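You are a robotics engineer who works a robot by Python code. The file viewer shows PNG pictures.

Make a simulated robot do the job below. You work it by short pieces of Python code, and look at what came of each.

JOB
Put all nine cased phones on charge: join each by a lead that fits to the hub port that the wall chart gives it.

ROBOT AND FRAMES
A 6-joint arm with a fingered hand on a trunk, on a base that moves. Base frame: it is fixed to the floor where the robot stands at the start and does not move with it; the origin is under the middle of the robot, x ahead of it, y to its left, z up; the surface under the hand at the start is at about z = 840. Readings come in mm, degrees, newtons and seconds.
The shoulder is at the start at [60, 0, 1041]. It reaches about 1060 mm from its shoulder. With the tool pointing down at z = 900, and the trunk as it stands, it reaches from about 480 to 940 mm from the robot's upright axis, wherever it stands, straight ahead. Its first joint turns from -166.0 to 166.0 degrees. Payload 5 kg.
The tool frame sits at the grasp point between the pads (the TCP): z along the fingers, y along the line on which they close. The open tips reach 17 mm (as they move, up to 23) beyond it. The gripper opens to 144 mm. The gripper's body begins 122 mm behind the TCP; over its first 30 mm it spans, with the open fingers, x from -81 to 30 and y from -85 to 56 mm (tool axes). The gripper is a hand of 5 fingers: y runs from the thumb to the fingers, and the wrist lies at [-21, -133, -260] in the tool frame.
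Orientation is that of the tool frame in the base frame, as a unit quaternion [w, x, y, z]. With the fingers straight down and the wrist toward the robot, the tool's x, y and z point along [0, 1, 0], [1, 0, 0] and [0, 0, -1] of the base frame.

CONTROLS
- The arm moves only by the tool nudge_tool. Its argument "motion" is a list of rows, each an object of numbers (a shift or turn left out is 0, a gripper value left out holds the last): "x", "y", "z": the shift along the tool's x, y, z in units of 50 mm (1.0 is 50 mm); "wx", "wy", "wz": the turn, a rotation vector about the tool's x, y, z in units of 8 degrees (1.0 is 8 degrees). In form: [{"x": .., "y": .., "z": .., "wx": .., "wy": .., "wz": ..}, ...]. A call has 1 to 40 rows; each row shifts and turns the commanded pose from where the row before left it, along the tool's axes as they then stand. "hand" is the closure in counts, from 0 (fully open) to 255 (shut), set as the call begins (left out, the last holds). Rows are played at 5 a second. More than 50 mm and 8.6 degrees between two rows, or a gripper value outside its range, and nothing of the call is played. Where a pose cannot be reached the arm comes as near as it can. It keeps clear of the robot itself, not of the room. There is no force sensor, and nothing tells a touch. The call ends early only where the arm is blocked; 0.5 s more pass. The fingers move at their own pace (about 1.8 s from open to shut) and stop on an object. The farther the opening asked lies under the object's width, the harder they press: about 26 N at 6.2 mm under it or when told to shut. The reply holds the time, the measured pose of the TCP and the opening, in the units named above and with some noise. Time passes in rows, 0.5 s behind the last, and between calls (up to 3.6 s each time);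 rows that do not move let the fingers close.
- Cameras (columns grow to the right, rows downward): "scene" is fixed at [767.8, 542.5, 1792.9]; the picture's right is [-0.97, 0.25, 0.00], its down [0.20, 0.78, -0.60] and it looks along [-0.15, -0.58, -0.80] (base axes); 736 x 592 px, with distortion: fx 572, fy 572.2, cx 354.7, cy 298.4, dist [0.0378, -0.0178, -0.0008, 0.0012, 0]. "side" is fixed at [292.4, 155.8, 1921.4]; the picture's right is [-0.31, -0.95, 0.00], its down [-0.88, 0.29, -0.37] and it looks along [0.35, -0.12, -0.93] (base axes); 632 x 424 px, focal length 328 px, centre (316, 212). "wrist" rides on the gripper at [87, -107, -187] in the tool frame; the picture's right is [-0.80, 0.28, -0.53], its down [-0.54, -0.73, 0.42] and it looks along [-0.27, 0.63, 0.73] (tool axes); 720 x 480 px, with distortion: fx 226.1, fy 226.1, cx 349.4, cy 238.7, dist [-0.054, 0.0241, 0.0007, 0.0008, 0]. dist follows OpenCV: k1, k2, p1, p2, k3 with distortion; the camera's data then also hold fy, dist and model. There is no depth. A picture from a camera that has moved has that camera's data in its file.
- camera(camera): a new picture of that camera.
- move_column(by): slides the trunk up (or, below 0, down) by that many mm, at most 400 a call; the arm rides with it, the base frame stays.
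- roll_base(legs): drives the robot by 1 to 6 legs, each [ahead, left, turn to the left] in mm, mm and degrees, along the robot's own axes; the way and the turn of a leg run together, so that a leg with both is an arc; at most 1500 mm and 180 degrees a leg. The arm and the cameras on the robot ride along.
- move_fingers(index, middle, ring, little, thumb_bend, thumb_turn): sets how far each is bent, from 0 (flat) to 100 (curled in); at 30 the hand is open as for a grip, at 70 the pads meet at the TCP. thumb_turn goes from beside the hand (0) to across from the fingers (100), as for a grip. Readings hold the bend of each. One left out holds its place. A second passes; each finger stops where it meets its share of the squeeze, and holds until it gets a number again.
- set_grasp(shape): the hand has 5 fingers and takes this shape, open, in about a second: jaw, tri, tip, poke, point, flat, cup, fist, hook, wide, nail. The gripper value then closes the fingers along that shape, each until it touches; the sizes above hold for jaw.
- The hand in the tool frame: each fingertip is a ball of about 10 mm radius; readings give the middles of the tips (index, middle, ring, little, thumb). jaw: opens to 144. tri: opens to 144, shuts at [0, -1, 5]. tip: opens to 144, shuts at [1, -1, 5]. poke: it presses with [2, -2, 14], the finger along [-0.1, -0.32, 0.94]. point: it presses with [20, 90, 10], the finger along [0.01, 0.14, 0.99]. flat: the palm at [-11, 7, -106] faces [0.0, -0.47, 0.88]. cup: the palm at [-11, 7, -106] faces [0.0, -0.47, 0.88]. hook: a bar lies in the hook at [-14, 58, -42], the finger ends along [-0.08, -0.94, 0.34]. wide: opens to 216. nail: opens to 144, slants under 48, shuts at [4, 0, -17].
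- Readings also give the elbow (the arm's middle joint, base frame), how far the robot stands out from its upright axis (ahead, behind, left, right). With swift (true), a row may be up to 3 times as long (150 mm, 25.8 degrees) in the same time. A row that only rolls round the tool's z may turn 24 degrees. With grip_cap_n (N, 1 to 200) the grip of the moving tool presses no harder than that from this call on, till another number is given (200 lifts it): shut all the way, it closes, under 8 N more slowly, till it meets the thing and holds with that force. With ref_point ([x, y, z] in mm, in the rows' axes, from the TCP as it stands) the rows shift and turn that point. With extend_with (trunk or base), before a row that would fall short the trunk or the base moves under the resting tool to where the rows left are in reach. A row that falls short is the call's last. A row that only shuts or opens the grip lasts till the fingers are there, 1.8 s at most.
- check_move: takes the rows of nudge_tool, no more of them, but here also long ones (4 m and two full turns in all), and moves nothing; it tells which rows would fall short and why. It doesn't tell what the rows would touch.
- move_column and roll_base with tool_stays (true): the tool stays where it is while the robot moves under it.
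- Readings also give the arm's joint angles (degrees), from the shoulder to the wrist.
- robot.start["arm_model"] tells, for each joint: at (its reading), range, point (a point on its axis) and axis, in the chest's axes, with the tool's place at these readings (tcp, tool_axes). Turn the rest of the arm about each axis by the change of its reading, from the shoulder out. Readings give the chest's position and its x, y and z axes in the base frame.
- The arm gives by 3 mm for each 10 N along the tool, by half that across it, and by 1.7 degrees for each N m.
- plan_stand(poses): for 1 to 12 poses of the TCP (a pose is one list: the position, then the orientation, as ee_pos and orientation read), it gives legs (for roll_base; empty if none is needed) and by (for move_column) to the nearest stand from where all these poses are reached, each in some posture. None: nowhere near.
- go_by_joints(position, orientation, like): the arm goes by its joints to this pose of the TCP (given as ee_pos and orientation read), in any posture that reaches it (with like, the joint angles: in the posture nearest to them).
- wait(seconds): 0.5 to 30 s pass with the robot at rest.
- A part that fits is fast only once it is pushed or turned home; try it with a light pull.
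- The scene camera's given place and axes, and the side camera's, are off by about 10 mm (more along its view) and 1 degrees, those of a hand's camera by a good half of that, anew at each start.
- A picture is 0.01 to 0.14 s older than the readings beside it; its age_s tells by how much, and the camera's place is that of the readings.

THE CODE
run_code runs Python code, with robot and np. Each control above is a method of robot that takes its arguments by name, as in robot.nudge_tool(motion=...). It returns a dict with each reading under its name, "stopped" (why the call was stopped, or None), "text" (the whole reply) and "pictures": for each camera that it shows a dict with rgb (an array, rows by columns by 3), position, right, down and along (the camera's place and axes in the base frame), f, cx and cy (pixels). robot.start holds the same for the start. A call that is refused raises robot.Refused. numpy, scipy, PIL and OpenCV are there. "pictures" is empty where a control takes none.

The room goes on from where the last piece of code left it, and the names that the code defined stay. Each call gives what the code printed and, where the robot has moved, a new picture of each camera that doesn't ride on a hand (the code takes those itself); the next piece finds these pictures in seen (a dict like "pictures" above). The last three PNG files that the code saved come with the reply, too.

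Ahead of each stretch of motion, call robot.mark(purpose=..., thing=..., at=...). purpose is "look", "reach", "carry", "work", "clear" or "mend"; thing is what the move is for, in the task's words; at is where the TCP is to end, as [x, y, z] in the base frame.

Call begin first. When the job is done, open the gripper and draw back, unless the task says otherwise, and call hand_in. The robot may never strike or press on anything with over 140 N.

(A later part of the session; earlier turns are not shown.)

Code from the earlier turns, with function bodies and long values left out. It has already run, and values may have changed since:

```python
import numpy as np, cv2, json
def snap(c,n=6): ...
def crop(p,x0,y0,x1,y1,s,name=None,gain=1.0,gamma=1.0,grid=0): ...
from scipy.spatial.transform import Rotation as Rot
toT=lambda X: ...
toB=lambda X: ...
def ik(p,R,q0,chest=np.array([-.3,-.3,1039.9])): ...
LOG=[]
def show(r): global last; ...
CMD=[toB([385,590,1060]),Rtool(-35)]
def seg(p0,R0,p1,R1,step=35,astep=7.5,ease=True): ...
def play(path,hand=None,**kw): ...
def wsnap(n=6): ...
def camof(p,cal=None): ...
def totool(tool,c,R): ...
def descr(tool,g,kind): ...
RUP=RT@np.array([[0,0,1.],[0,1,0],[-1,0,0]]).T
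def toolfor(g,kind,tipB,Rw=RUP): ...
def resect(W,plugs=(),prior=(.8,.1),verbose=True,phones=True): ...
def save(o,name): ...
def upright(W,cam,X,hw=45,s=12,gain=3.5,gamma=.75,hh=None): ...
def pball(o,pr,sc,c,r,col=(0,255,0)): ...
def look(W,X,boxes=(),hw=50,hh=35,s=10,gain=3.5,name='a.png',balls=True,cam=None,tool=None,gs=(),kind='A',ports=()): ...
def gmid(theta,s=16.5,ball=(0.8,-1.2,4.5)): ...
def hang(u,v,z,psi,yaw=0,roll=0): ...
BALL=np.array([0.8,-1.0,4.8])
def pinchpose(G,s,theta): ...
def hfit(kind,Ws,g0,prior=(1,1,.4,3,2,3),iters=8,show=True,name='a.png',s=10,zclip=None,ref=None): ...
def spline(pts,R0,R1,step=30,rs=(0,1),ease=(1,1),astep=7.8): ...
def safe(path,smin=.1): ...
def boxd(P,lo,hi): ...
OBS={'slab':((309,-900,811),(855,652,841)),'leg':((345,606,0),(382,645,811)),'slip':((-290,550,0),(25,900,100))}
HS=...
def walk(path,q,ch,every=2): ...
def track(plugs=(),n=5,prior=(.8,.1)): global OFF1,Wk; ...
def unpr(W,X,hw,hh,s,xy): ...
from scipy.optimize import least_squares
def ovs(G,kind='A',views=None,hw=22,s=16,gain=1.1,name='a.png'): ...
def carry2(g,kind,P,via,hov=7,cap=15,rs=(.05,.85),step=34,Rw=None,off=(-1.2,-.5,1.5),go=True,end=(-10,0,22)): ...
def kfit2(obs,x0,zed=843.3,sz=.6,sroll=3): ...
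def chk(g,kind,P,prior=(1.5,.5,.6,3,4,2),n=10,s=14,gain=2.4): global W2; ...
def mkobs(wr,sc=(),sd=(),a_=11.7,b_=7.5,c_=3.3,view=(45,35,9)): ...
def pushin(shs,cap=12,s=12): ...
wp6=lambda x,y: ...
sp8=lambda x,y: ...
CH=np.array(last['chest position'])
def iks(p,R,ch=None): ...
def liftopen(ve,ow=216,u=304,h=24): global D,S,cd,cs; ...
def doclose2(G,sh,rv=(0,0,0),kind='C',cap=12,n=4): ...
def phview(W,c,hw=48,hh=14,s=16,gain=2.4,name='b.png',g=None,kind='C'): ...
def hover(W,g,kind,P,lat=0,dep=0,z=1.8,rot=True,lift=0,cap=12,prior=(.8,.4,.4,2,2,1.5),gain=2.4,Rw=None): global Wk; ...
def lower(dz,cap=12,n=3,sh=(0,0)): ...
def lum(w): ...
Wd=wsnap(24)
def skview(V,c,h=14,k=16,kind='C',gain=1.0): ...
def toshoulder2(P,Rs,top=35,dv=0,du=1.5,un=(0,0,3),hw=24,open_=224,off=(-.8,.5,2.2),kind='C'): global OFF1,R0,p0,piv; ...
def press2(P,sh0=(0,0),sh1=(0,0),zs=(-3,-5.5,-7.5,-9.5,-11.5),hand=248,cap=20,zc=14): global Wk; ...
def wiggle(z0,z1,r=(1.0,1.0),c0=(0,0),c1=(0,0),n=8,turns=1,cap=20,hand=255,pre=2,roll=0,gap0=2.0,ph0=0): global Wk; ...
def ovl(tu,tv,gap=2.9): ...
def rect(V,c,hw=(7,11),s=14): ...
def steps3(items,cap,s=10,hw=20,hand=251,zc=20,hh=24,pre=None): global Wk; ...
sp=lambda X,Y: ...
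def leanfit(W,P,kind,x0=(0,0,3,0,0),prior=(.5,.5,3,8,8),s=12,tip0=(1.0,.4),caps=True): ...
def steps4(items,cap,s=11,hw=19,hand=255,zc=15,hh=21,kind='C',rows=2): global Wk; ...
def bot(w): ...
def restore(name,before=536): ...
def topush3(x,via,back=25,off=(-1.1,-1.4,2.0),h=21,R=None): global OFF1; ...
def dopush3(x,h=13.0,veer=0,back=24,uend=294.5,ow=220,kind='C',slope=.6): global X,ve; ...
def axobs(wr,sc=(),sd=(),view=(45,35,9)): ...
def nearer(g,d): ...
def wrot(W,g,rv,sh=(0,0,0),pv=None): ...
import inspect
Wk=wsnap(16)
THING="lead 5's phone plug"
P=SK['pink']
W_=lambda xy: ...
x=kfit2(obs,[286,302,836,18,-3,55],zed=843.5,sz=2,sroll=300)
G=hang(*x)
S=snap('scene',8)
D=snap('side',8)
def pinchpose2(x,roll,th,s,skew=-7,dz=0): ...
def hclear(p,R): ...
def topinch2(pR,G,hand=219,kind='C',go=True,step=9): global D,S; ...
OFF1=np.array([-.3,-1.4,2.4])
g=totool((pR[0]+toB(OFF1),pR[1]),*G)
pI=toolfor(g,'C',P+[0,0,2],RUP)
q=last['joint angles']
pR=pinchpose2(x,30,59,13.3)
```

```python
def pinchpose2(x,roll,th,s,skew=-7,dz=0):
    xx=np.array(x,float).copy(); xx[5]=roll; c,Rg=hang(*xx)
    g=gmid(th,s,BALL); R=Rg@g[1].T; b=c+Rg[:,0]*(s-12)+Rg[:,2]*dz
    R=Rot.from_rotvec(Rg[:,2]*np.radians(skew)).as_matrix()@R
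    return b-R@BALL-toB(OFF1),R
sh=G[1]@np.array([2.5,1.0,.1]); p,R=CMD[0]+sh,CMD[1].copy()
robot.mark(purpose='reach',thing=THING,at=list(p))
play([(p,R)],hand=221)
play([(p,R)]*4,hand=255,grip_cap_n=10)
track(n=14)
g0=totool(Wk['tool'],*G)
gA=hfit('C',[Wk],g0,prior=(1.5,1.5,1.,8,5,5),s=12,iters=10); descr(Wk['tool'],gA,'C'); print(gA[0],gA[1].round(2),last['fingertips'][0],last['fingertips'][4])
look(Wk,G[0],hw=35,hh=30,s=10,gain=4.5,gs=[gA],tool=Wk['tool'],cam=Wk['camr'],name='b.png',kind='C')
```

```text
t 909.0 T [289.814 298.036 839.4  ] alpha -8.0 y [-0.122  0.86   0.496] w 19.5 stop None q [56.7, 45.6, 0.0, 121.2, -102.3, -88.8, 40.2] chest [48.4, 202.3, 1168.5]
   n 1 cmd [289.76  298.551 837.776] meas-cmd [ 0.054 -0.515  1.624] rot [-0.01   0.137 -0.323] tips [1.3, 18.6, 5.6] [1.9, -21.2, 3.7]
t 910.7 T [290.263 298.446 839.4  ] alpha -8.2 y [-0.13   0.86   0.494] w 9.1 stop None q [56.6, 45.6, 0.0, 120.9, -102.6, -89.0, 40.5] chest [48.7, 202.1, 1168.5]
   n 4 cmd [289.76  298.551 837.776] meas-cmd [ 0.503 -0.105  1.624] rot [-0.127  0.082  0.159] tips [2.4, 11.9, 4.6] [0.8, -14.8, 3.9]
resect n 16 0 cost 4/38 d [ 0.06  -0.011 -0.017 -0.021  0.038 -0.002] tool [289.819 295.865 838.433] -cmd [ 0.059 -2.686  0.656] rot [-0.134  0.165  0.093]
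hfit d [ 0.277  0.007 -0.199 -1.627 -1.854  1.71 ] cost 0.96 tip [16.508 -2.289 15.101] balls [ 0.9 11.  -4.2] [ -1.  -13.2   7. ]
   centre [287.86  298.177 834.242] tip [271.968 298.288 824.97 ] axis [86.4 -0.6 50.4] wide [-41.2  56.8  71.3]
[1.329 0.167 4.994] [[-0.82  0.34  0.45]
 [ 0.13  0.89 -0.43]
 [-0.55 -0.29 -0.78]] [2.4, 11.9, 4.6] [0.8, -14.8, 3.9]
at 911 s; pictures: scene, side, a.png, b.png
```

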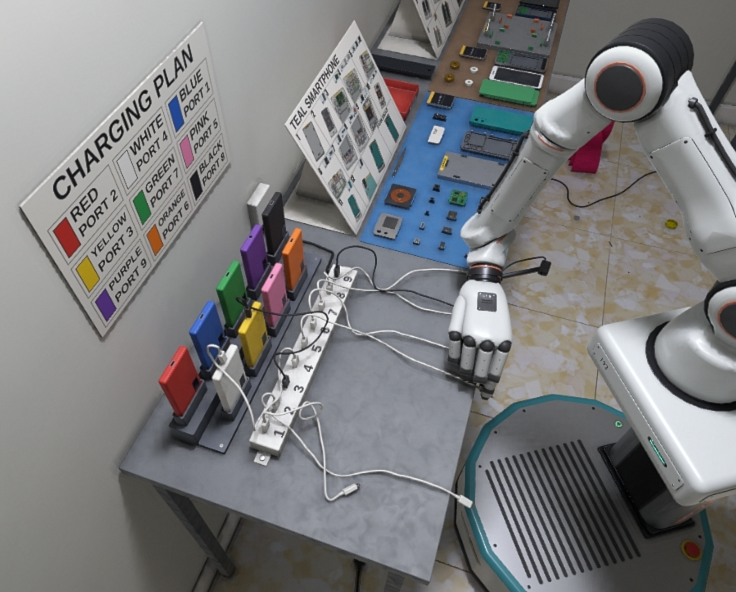

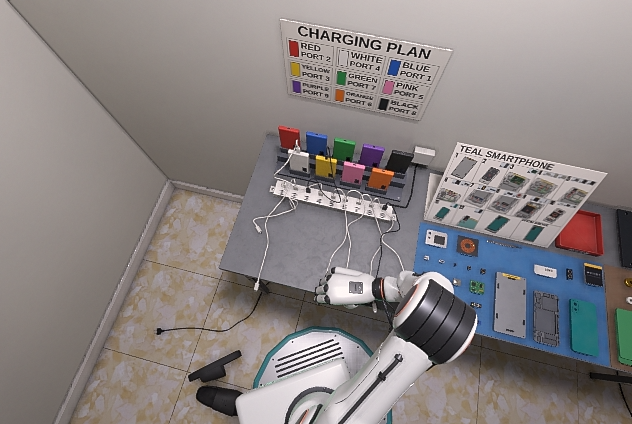

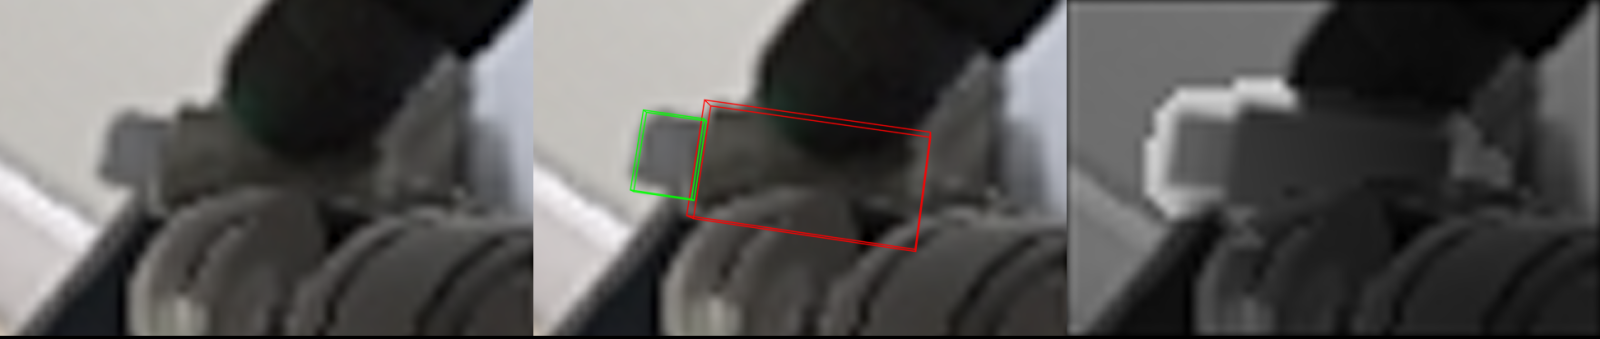

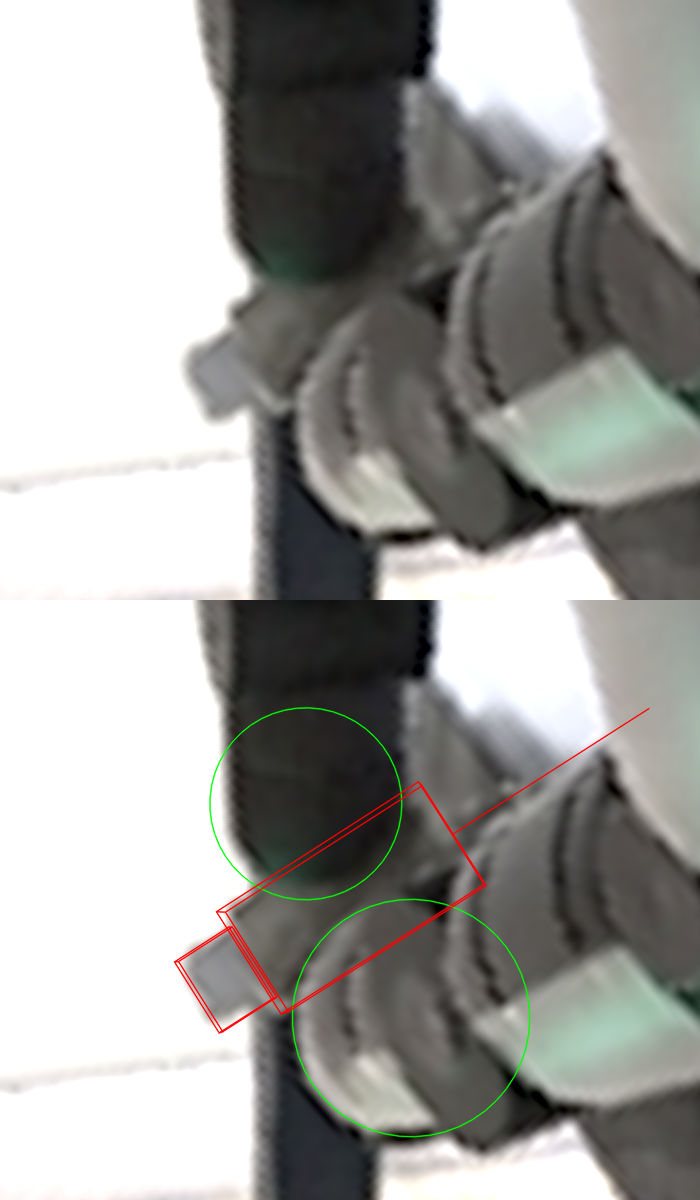

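```python
gA=nearer(gA,1.0)
via=[(300,298,885),(420,300,1010),(590,310,1065)]
gB=carry2(gA,'C',P,via,rs=(.12,.85),cap=10,off=(-.6,.2,2.0),hov=7,end=(-14,2,24))
print(gB[0],last['fingertips'][0],last['fingertips'][4])
V=snap('scene',12); uv=np.ravel(camof(V).proj(P)); save(crop(V,int(uv[0])-30,int(uv[1])-30,int(uv[0])+30,int(uv[1])+30,12,gain=1.2),'c.png')
```

```text
min {'slab': 3, 'leg': 287, 'slip': 821, 'hub': 146, 'ph': 6, 'wall': 131, 'ph2': 31, 'cords': 104, 'base': 539, 'floor': 841}
   rows 21 jstep 14 smin 0.20 [  30.    3.  115. -102.  -95.  -34.] [ 57.  44. 134. -19. -36.  49.] cam z 964
t 916.5 T [ 710.184  290.489 1022.   ] alpha 55.0 y [0.425 0.895 0.133] w 7.4 stop None q [31.6, 26.9, 0.0, 115.5, -20.3, -39.9, -32.5] chest [49.3, 202.4, 1168.5]
   n 22 cmd [ 709.117  290.74  1020.731] meas-cmd [ 1.068 -0.251  1.269] rot [-0.006  0.022  0.261] tips [1.7, 13.0, 5.7] [2.0, -15.1, 4.0]
resect n 9 9 cost 83/256 d [-0.149  0.792 -1.604  0.178  0.068  0.085] tool [ 709.662  290.328 1022.042] -cmd [ 0.545 -0.412  1.312] rot [0.015 0.023 0.309]
hfit d [-0.446  0.952 -0.277  0.168 -1.175 -1.106] cost 2.92 tip [17.382 -1.352 14.655] balls [ 1.  10.5 -6.7] [ -1.3 -14.    7. ]
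   centre [ 712.32   290.386 1017.865] tip [712.687 290.748 999.472] axis [ -2.  -2. 100.] wide [ -0.9 100.    2. ]
   tip-target [1.79 0.72 5.87]
[2.259 0.623 4.362] [1.7, 13.0, 5.7] [2.0, -15.1, 4.0]
at 917 s; pictures: scene, side, a.png, b.png, c.png
```

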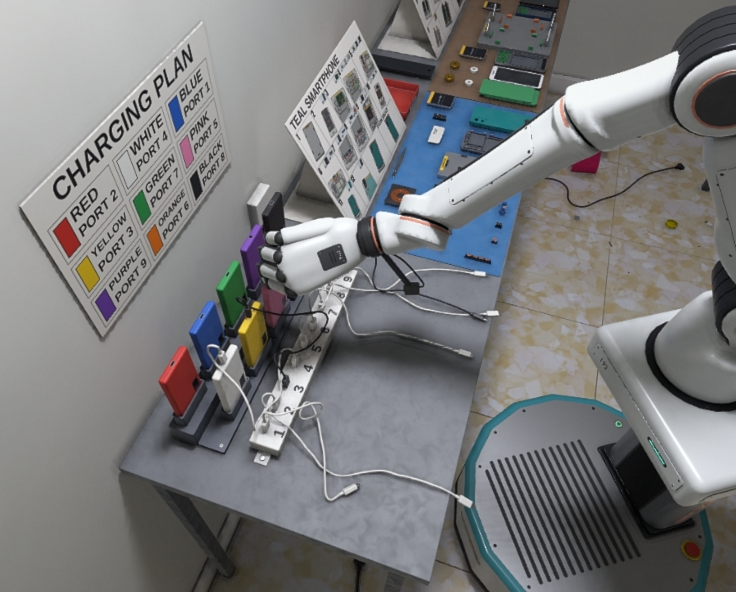

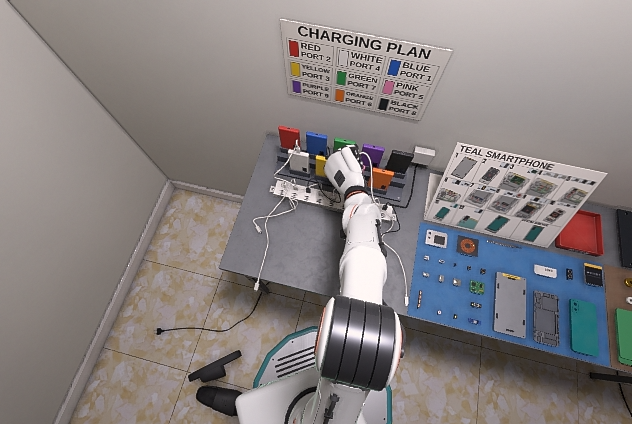

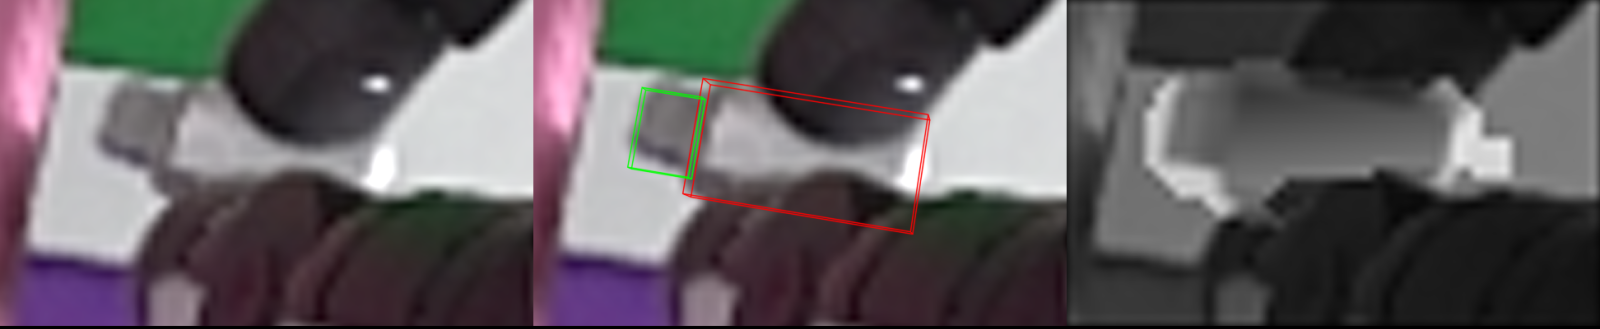

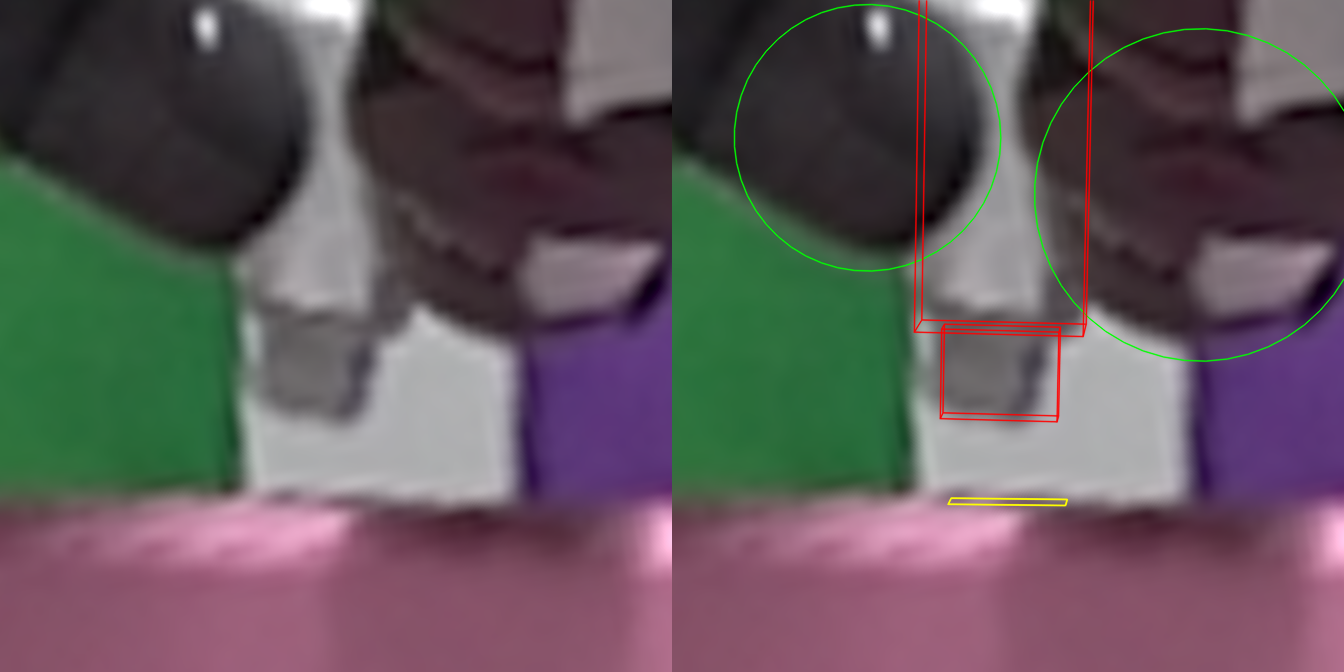

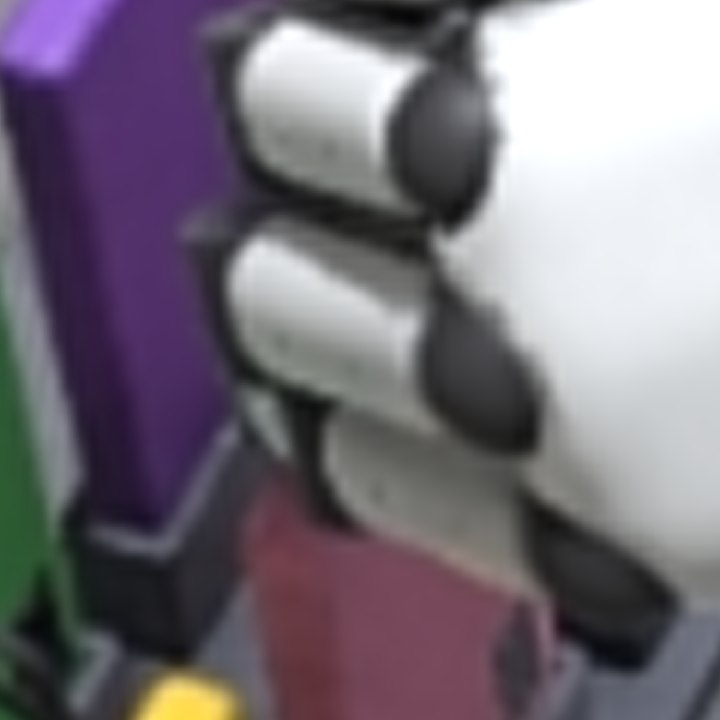

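```python
Wk=wsnap(24); resect(Wk); print(Wk['read']['fingertips'],Wk['read']['gripper_width'])
ims=[]
for rz in (-35,-20,0):
    g0=wrot(Wk,gB,(0,0,rz),pv=Wk['tool'][0]+Wk['tool'][1]@gB[0])
    gt=hfit('C',[Wk],g0,prior=(1.5,1.5,1.,12,5,5),s=12,iters=12,zclip=P[2],show=False); descr(Wk['tool'],gt,'C')
    ims.append(look(Wk,P+[0,0,18],hw=15,hh=20,s=20,gain=2.4,gs=[gt],tool=Wk['tool'],cam=Wk['camr'],ports=[P],name=None,kind='C',balls=False))
save(np.hstack([ims[0]]+[i[:,600:] for i in ims[1:]]),'a.png')
save(upright(Wk,Wk['camr'],P+[0,0,10],hw=90,hh=75,s=6,gain=2.4)[0],'b.png'); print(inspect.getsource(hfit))
```

```text
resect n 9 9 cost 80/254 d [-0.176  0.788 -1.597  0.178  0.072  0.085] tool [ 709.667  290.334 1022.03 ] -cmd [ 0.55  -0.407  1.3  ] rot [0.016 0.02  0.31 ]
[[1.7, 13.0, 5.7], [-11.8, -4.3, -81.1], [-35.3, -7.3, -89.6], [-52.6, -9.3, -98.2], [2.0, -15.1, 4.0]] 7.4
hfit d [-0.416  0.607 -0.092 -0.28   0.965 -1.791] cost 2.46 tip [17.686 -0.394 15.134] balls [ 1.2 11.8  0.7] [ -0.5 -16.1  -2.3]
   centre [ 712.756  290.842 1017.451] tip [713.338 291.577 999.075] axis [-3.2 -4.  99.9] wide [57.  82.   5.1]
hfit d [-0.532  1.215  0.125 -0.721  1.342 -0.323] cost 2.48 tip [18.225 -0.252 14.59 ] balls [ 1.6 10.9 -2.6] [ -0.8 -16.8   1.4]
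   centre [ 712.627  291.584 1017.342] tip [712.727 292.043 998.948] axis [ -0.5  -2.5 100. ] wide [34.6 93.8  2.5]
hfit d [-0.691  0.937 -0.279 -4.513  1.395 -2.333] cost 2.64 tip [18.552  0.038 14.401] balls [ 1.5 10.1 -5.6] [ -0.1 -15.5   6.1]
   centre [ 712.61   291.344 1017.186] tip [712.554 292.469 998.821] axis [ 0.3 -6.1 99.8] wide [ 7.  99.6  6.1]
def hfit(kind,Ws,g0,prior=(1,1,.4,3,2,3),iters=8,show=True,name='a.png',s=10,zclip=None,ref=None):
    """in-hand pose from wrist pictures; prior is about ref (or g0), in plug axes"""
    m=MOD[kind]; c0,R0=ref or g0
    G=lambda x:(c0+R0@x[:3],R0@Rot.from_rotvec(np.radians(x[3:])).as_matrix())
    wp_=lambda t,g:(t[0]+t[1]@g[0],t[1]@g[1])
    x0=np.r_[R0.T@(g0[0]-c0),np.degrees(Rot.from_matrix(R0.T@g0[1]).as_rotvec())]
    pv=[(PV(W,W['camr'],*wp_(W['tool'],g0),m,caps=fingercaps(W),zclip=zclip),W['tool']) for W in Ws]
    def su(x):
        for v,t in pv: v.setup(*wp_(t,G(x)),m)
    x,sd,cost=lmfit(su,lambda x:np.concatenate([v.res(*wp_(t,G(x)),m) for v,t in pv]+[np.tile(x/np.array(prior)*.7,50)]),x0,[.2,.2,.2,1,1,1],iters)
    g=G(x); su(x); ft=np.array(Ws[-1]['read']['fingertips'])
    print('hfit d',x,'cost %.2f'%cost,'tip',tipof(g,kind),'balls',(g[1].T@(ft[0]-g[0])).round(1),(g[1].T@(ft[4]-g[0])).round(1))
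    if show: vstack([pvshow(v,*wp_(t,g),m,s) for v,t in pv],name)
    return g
at 917 s; pictures: b.png
```

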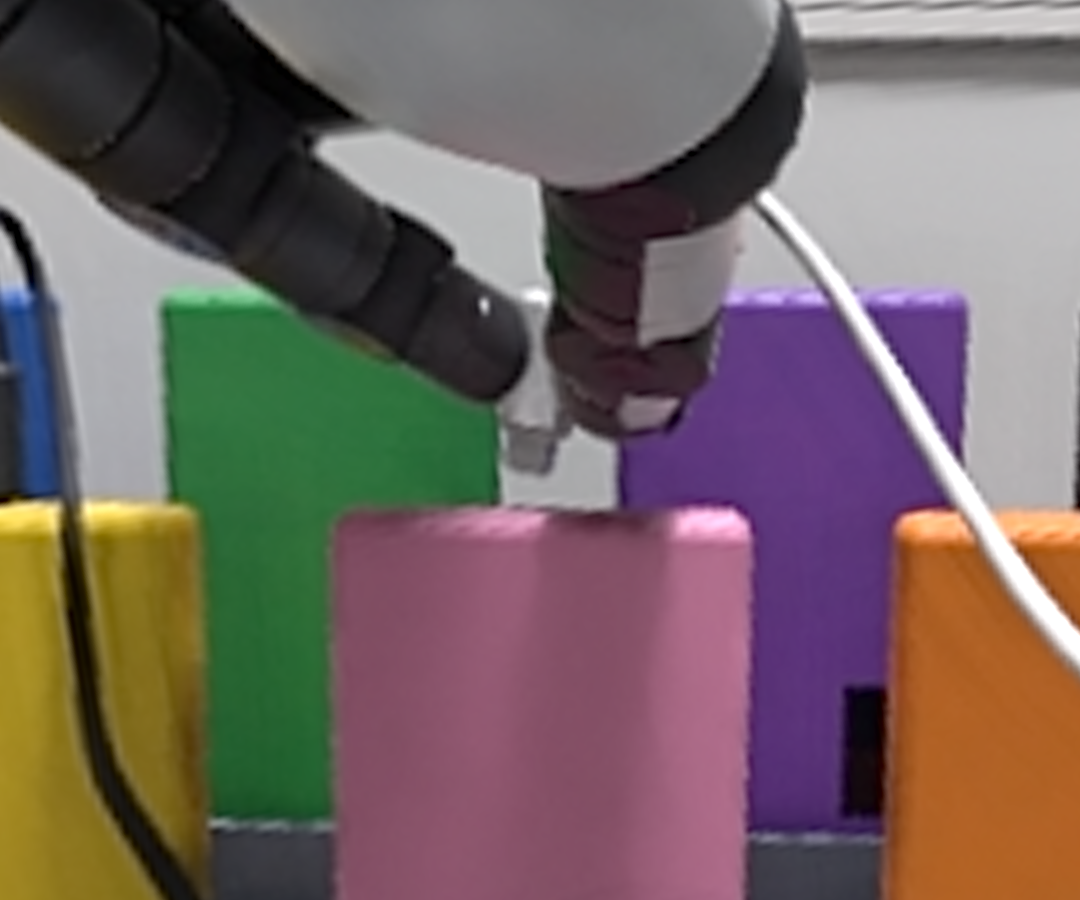

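```python
save(np.hstack([ims[0]]+[ims[1][:,600:]]),'a.png')
o,pr,sc=upright(Wk,Wk['camr'],P+[0,0,12],hw=12,hh=12,s=40,gain=2.6); save(o,'b.png')
print([ (l.get('fingertips') or [0])[0::4] for l in LOG[-3:]] if isinstance(LOG[-1],dict) else None); print(LOG[-1].keys())
```

```text
[[[1.3, 18.6, 5.6], [1.9, -21.2, 3.7]], [[2.4, 11.9, 4.6], [0.8, -14.8, 3.9]], [[1.7, 13.0, 5.7], [2.0, -15.1, 4.0]]]
dict_keys(['stopped', 'text', 't', 'ee_pos', 'orientation', 'gripper_width', 'shape', 'bend', 'fingertips', 'joint angles', 'elbow', "joints allow a turn about the tool's z of", 'trunk travel left (down, up)', 'robot x, y, heading', 'stands out', 'chest position', 'chest axes', 'cmd'])
at 917 s; pictures: a.png, b.png
```

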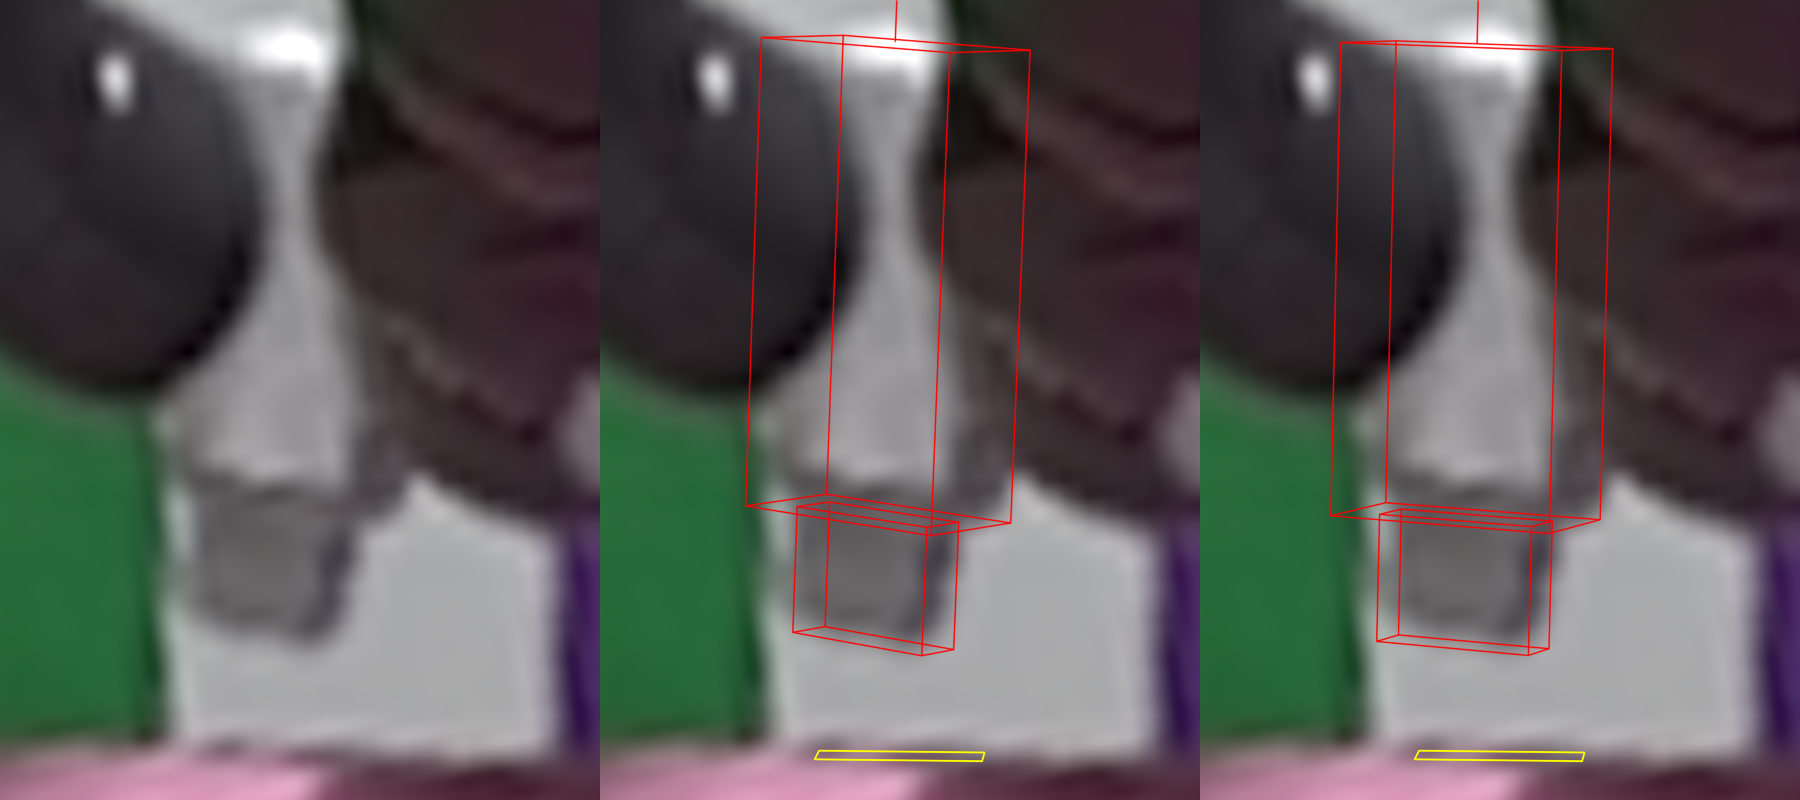

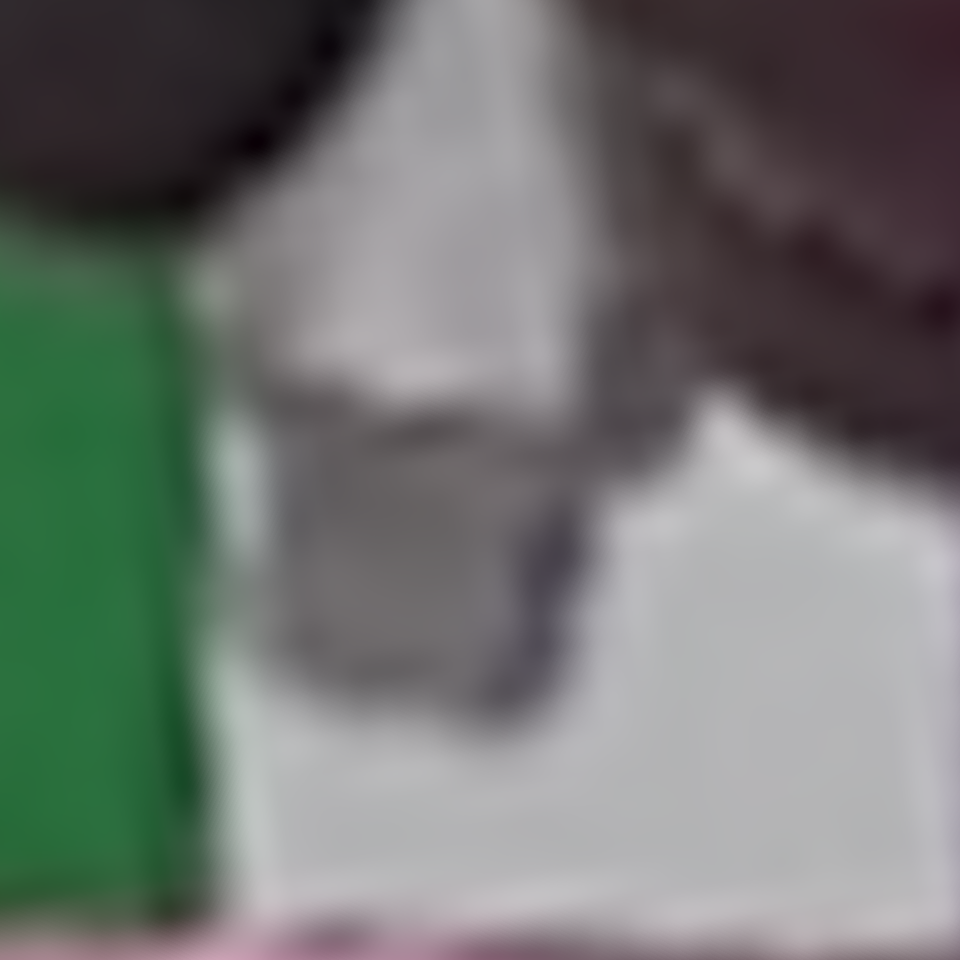

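```python
def handview(W,s=22,hw=16,hh=22,gain=2.4):
    pt,R=W['tool']; return upright(W,W['camr'],pt+R@BALL+[0,0,-5],hw=hw,hh=hh,s=s,gain=gain)[0]
print(Wd['read']['fingertips'][0],Wd['read']['fingertips'][4],Wd['read']['gripper_width'],toT(Wd['tool'][1].T).round(2))
save(np.hstack([handview(Wd),handview(Wk)]),'a.png')
```

```text
[1.8, 12.1, 5.9] [-1.0, -15.3, 4.4] 6.8 [[-0.62 -0.01 -0.79]
 [-0.02  1.    0.01]
 [ 0.79  0.02 -0.62]]
at 917 s; pictures: a.png
```

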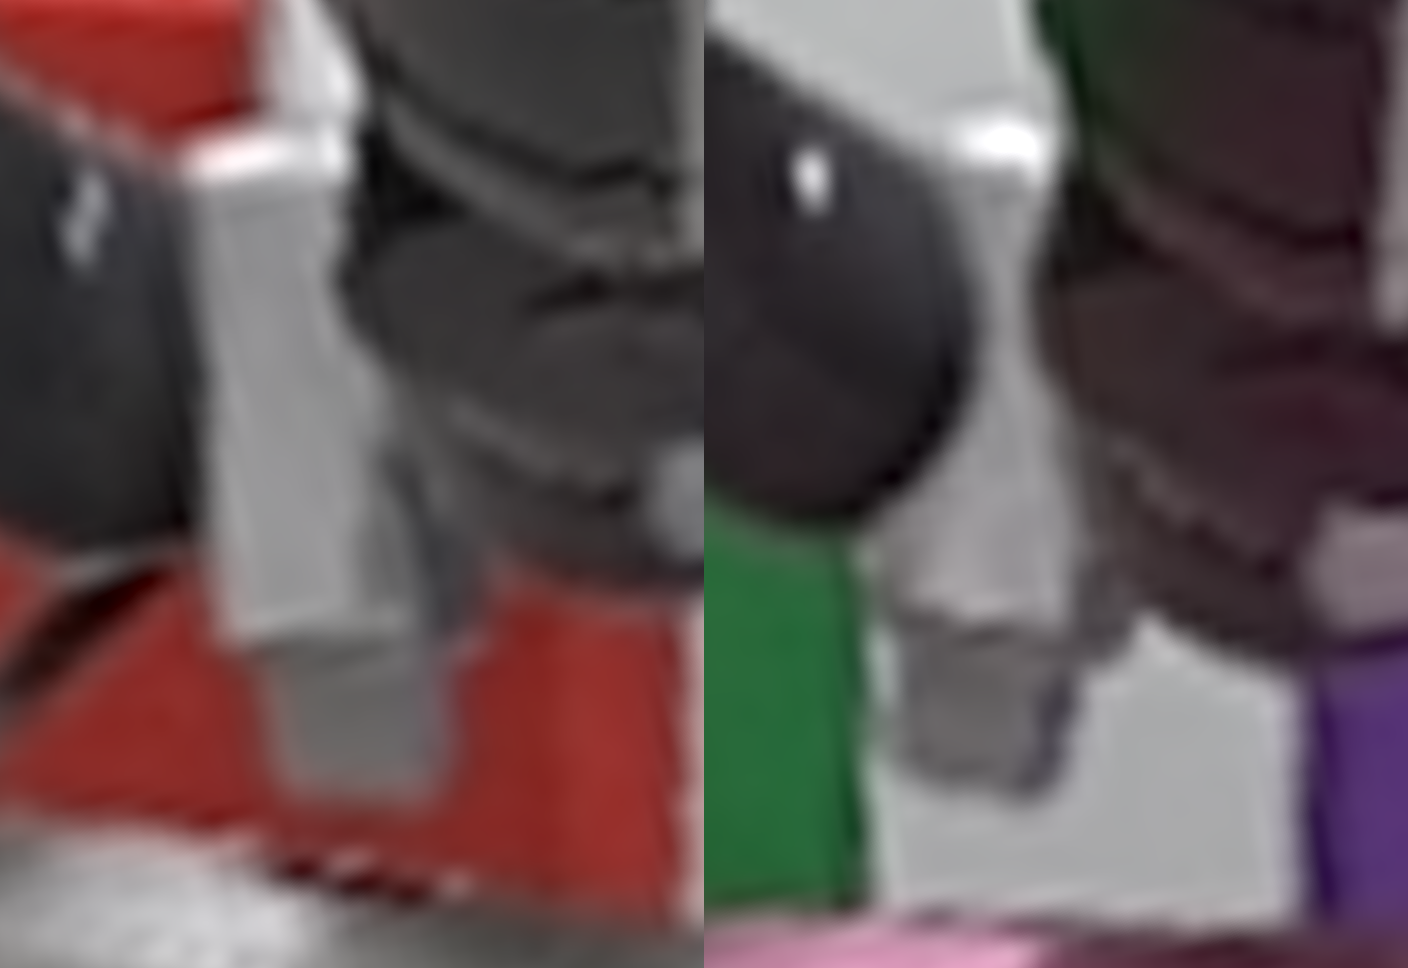

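```python
def ballsin(W,g):
    ft=np.array(W['read']['fingertips']); return (g[1].T@(ft[0]-g[0])).round(1),(g[1].T@(ft[4]-g[0])).round(1)
Xc=Wk['tool'][0]+Wk['tool'][1]@BALL+[0,0,-5]
kp=[((171,605),(-11.7,5.6,3.05)),((371,642),(-11.7,-5.6,3.05)),((431,635),(-11.7,-5.6,-3.05)),((243,160),(11.7,5.6,3.05)),((192,762),(-18.3,4.0,1.2)),((322,795),(-18.3,-4.0,1.2))]
uv=[np.ravel(unpr(Wk,Xc,16,22,22,a)) for a,b in kp]
g1=wrot(Wk,wrot(Wk,gB,(0,0,-26)),(7,0,0))
def Gx(z): return g1[0]+z[:3],g1[1]@Rot.from_rotvec(np.radians(z[3:])).as_matrix()
def f(z):
    g=Gx(z); c=Wk['tool'][0]+Wk['tool'][1]@g[0]; Rg=Wk['tool'][1]@g[1]
    ft=np.array(Wk['read']['fingertips']); b0=g[1].T@(ft[0]-g[0]); b4=g[1].T@(ft[4]-g[0])
    return np.r_[np.concatenate([np.ravel(Wk['camr'].proj(c+Rg@np.array(m)))-u for u,(a,m) in zip(uv,kp)])/.4,((b0[2]+b4[2])/2-1.5)/.5,(b0[2]-b4[2])/2,z[4]/4]
s_=least_squares(f,np.zeros(6)); g2=Gx(s_.x); print(s_.x.round(1),s_.fun.round(1)); print(ballsin(Wk,g2)); descr(Wk['tool'],g2,'C')
p,R=toolfor(g2,'C',P+[0,0,5],RUP); p=p-toB([0,0,1.6]); print(toT(R.T).round(2))
robot.mark(purpose='work',thing=THING,at=list(p))
path=seg(CMD[0],CMD[1],p,R,6,ease=False); play(safe(path+[path[-1]]),hand=255,grip_cap_n=10)
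Wk=wsnap(16); resect(Wk)
gB=hfit('C',[Wk],g2,prior=(1.2,1.,.5,5,4,4),s=12,iters=10,zclip=P[2],show=False); descr(Wk['tool'],gB,'C')
look(Wk,P+[0,0,15],hw=20,hh=22,s=20,gain=2.4,gs=[gB],tool=Wk['tool'],cam=Wk['camr'],ports=[P],name='a.png',kind='C',balls=False)
```

```text
[-1.  -0.4  1.7 -6.9  8.4  4.3] [-1.4 -1.1 -0.2 -1.1 -2.6  0.3  4.9 -0.  -0.8  0.   0.3  1.5  0.8  1.   2.1]
(array([ 0.2, 12.1,  2.9]), array([ -1.3, -15.9,   0.9]))
   centre [ 714.841  289.173 1017.932] tip [712.307 291.673 999.88 ] axis [ 13.8 -13.6  98.1] wide [53.2 84.6  4.2]
[[-0.4   0.01 -0.92]
 [-0.13  0.99  0.07]
 [ 0.91  0.15 -0.39]]
   rows 6 jstep 9 smin 0.27 [ 35.  28. 105. -57. -70. -27.] [ 45.  36. 115. -29. -46. -15.] cam z 1005
t 918.2 T [ 705.556  288.807 1018.2  ] alpha 66.3 y [-0.138  0.988  0.072] w 7.3 stop None q [45.2, 36.4, 0.0, 105.3, -57.1, -70.1, -14.0] chest [49.6, 201.8, 1169.8]
   n 6 cmd [ 705.205  288.432 1018.55 ] meas-cmd [ 0.351  0.374 -0.35 ] rot [0.204 0.369 0.298] tips [2.5, 10.8, 4.7] [2.5, -14.0, 4.2]
resect n 14 9 cost 80/238 d [ 0.104  0.024 -0.135  0.142  0.018  0.16 ] tool [ 705.657  287.765 1018.999] -cmd [ 0.452 -0.667  0.449] rot [0.317 0.307 0.281]
hfit d [ 0.262 -0.094 -0.029 -0.976  1.657 -2.568] cost 1.03 tip [17.462  0.174 13.402] balls [-1.1  9.8  4. ] [ -1.4 -14.8   0.7]
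   centre [ 711.358  289.313 1016.089] tip [710.73  290.241 997.723] axis [ 3.4 -5.  99.8] wide [ 1.3 99.9  5. ]
at 918 s; pictures: scene, side, a.png
```

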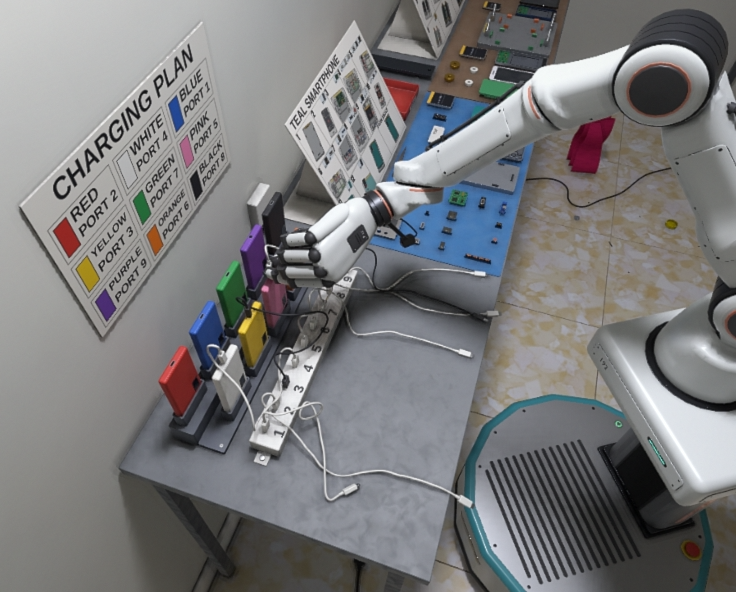

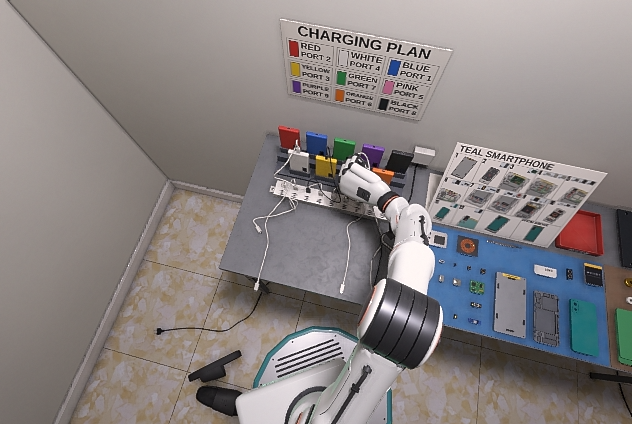

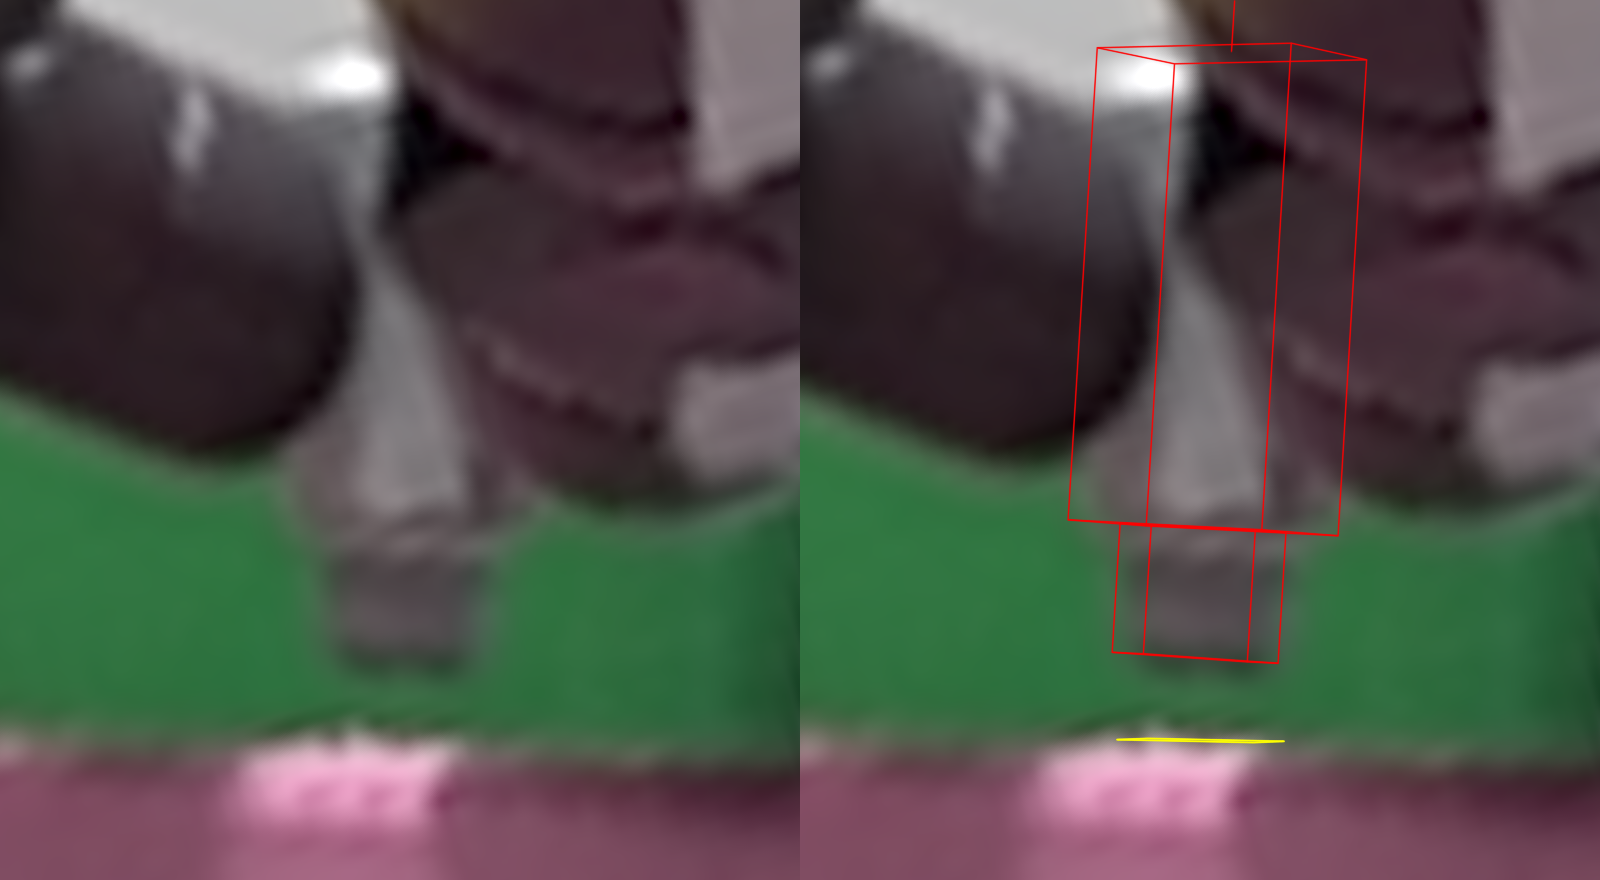

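```python
Wk=wsnap(16); resect(Wk); print(Wk['read']['fingertips'],Wk['read']['gripper_width'],Wk['read']['bend'])
S=snap('scene',16); cs=camof(S); D=snap('side',16); cd=camof(D)
Gh=(Wk['tool'][0]+Wk['tool'][1]@gB[0],Wk['tool'][1]@gB[1]); ovs(Gh,'C',hw=21,s=16,gain=1.4,name='a.png')
def handview2(W,s=22,hw=16,hh=22,gain=3.0):
    pt,R=W['tool']; o,pr,sc=upright(W,W['camr'],pt+R@BALL+[0,0,-5],hw=hw,hh=hh,s=s,gain=gain); ft=np.array(W['read']['fingertips'])
    o2=o.copy(); pball(o2,pr,sc,pt+R@ft[0],9.8); pball(o2,pr,sc,pt+R@ft[4],11.5); return np.hstack([o,o2])
save(handview2(Wk),'b.png')
```

```text
resect n 14 9 cost 79/238 d [ 0.107  0.018 -0.137  0.142  0.017  0.161] tool [ 705.653  287.766 1018.999] -cmd [ 0.448 -0.666  0.449] rot [0.317 0.307 0.28 ]
[[2.5, 10.8, 4.7], [-11.5, -3.1, -83.4], [-35.9, -6.1, -93.3], [-53.6, -7.5, -99.9], [2.5, -14.0, 4.2]] 7.3 [69.0, 100.0, 100.0, 100.0, 68.0, 100.0]
at 918 s; pictures: a.png, b.png
```

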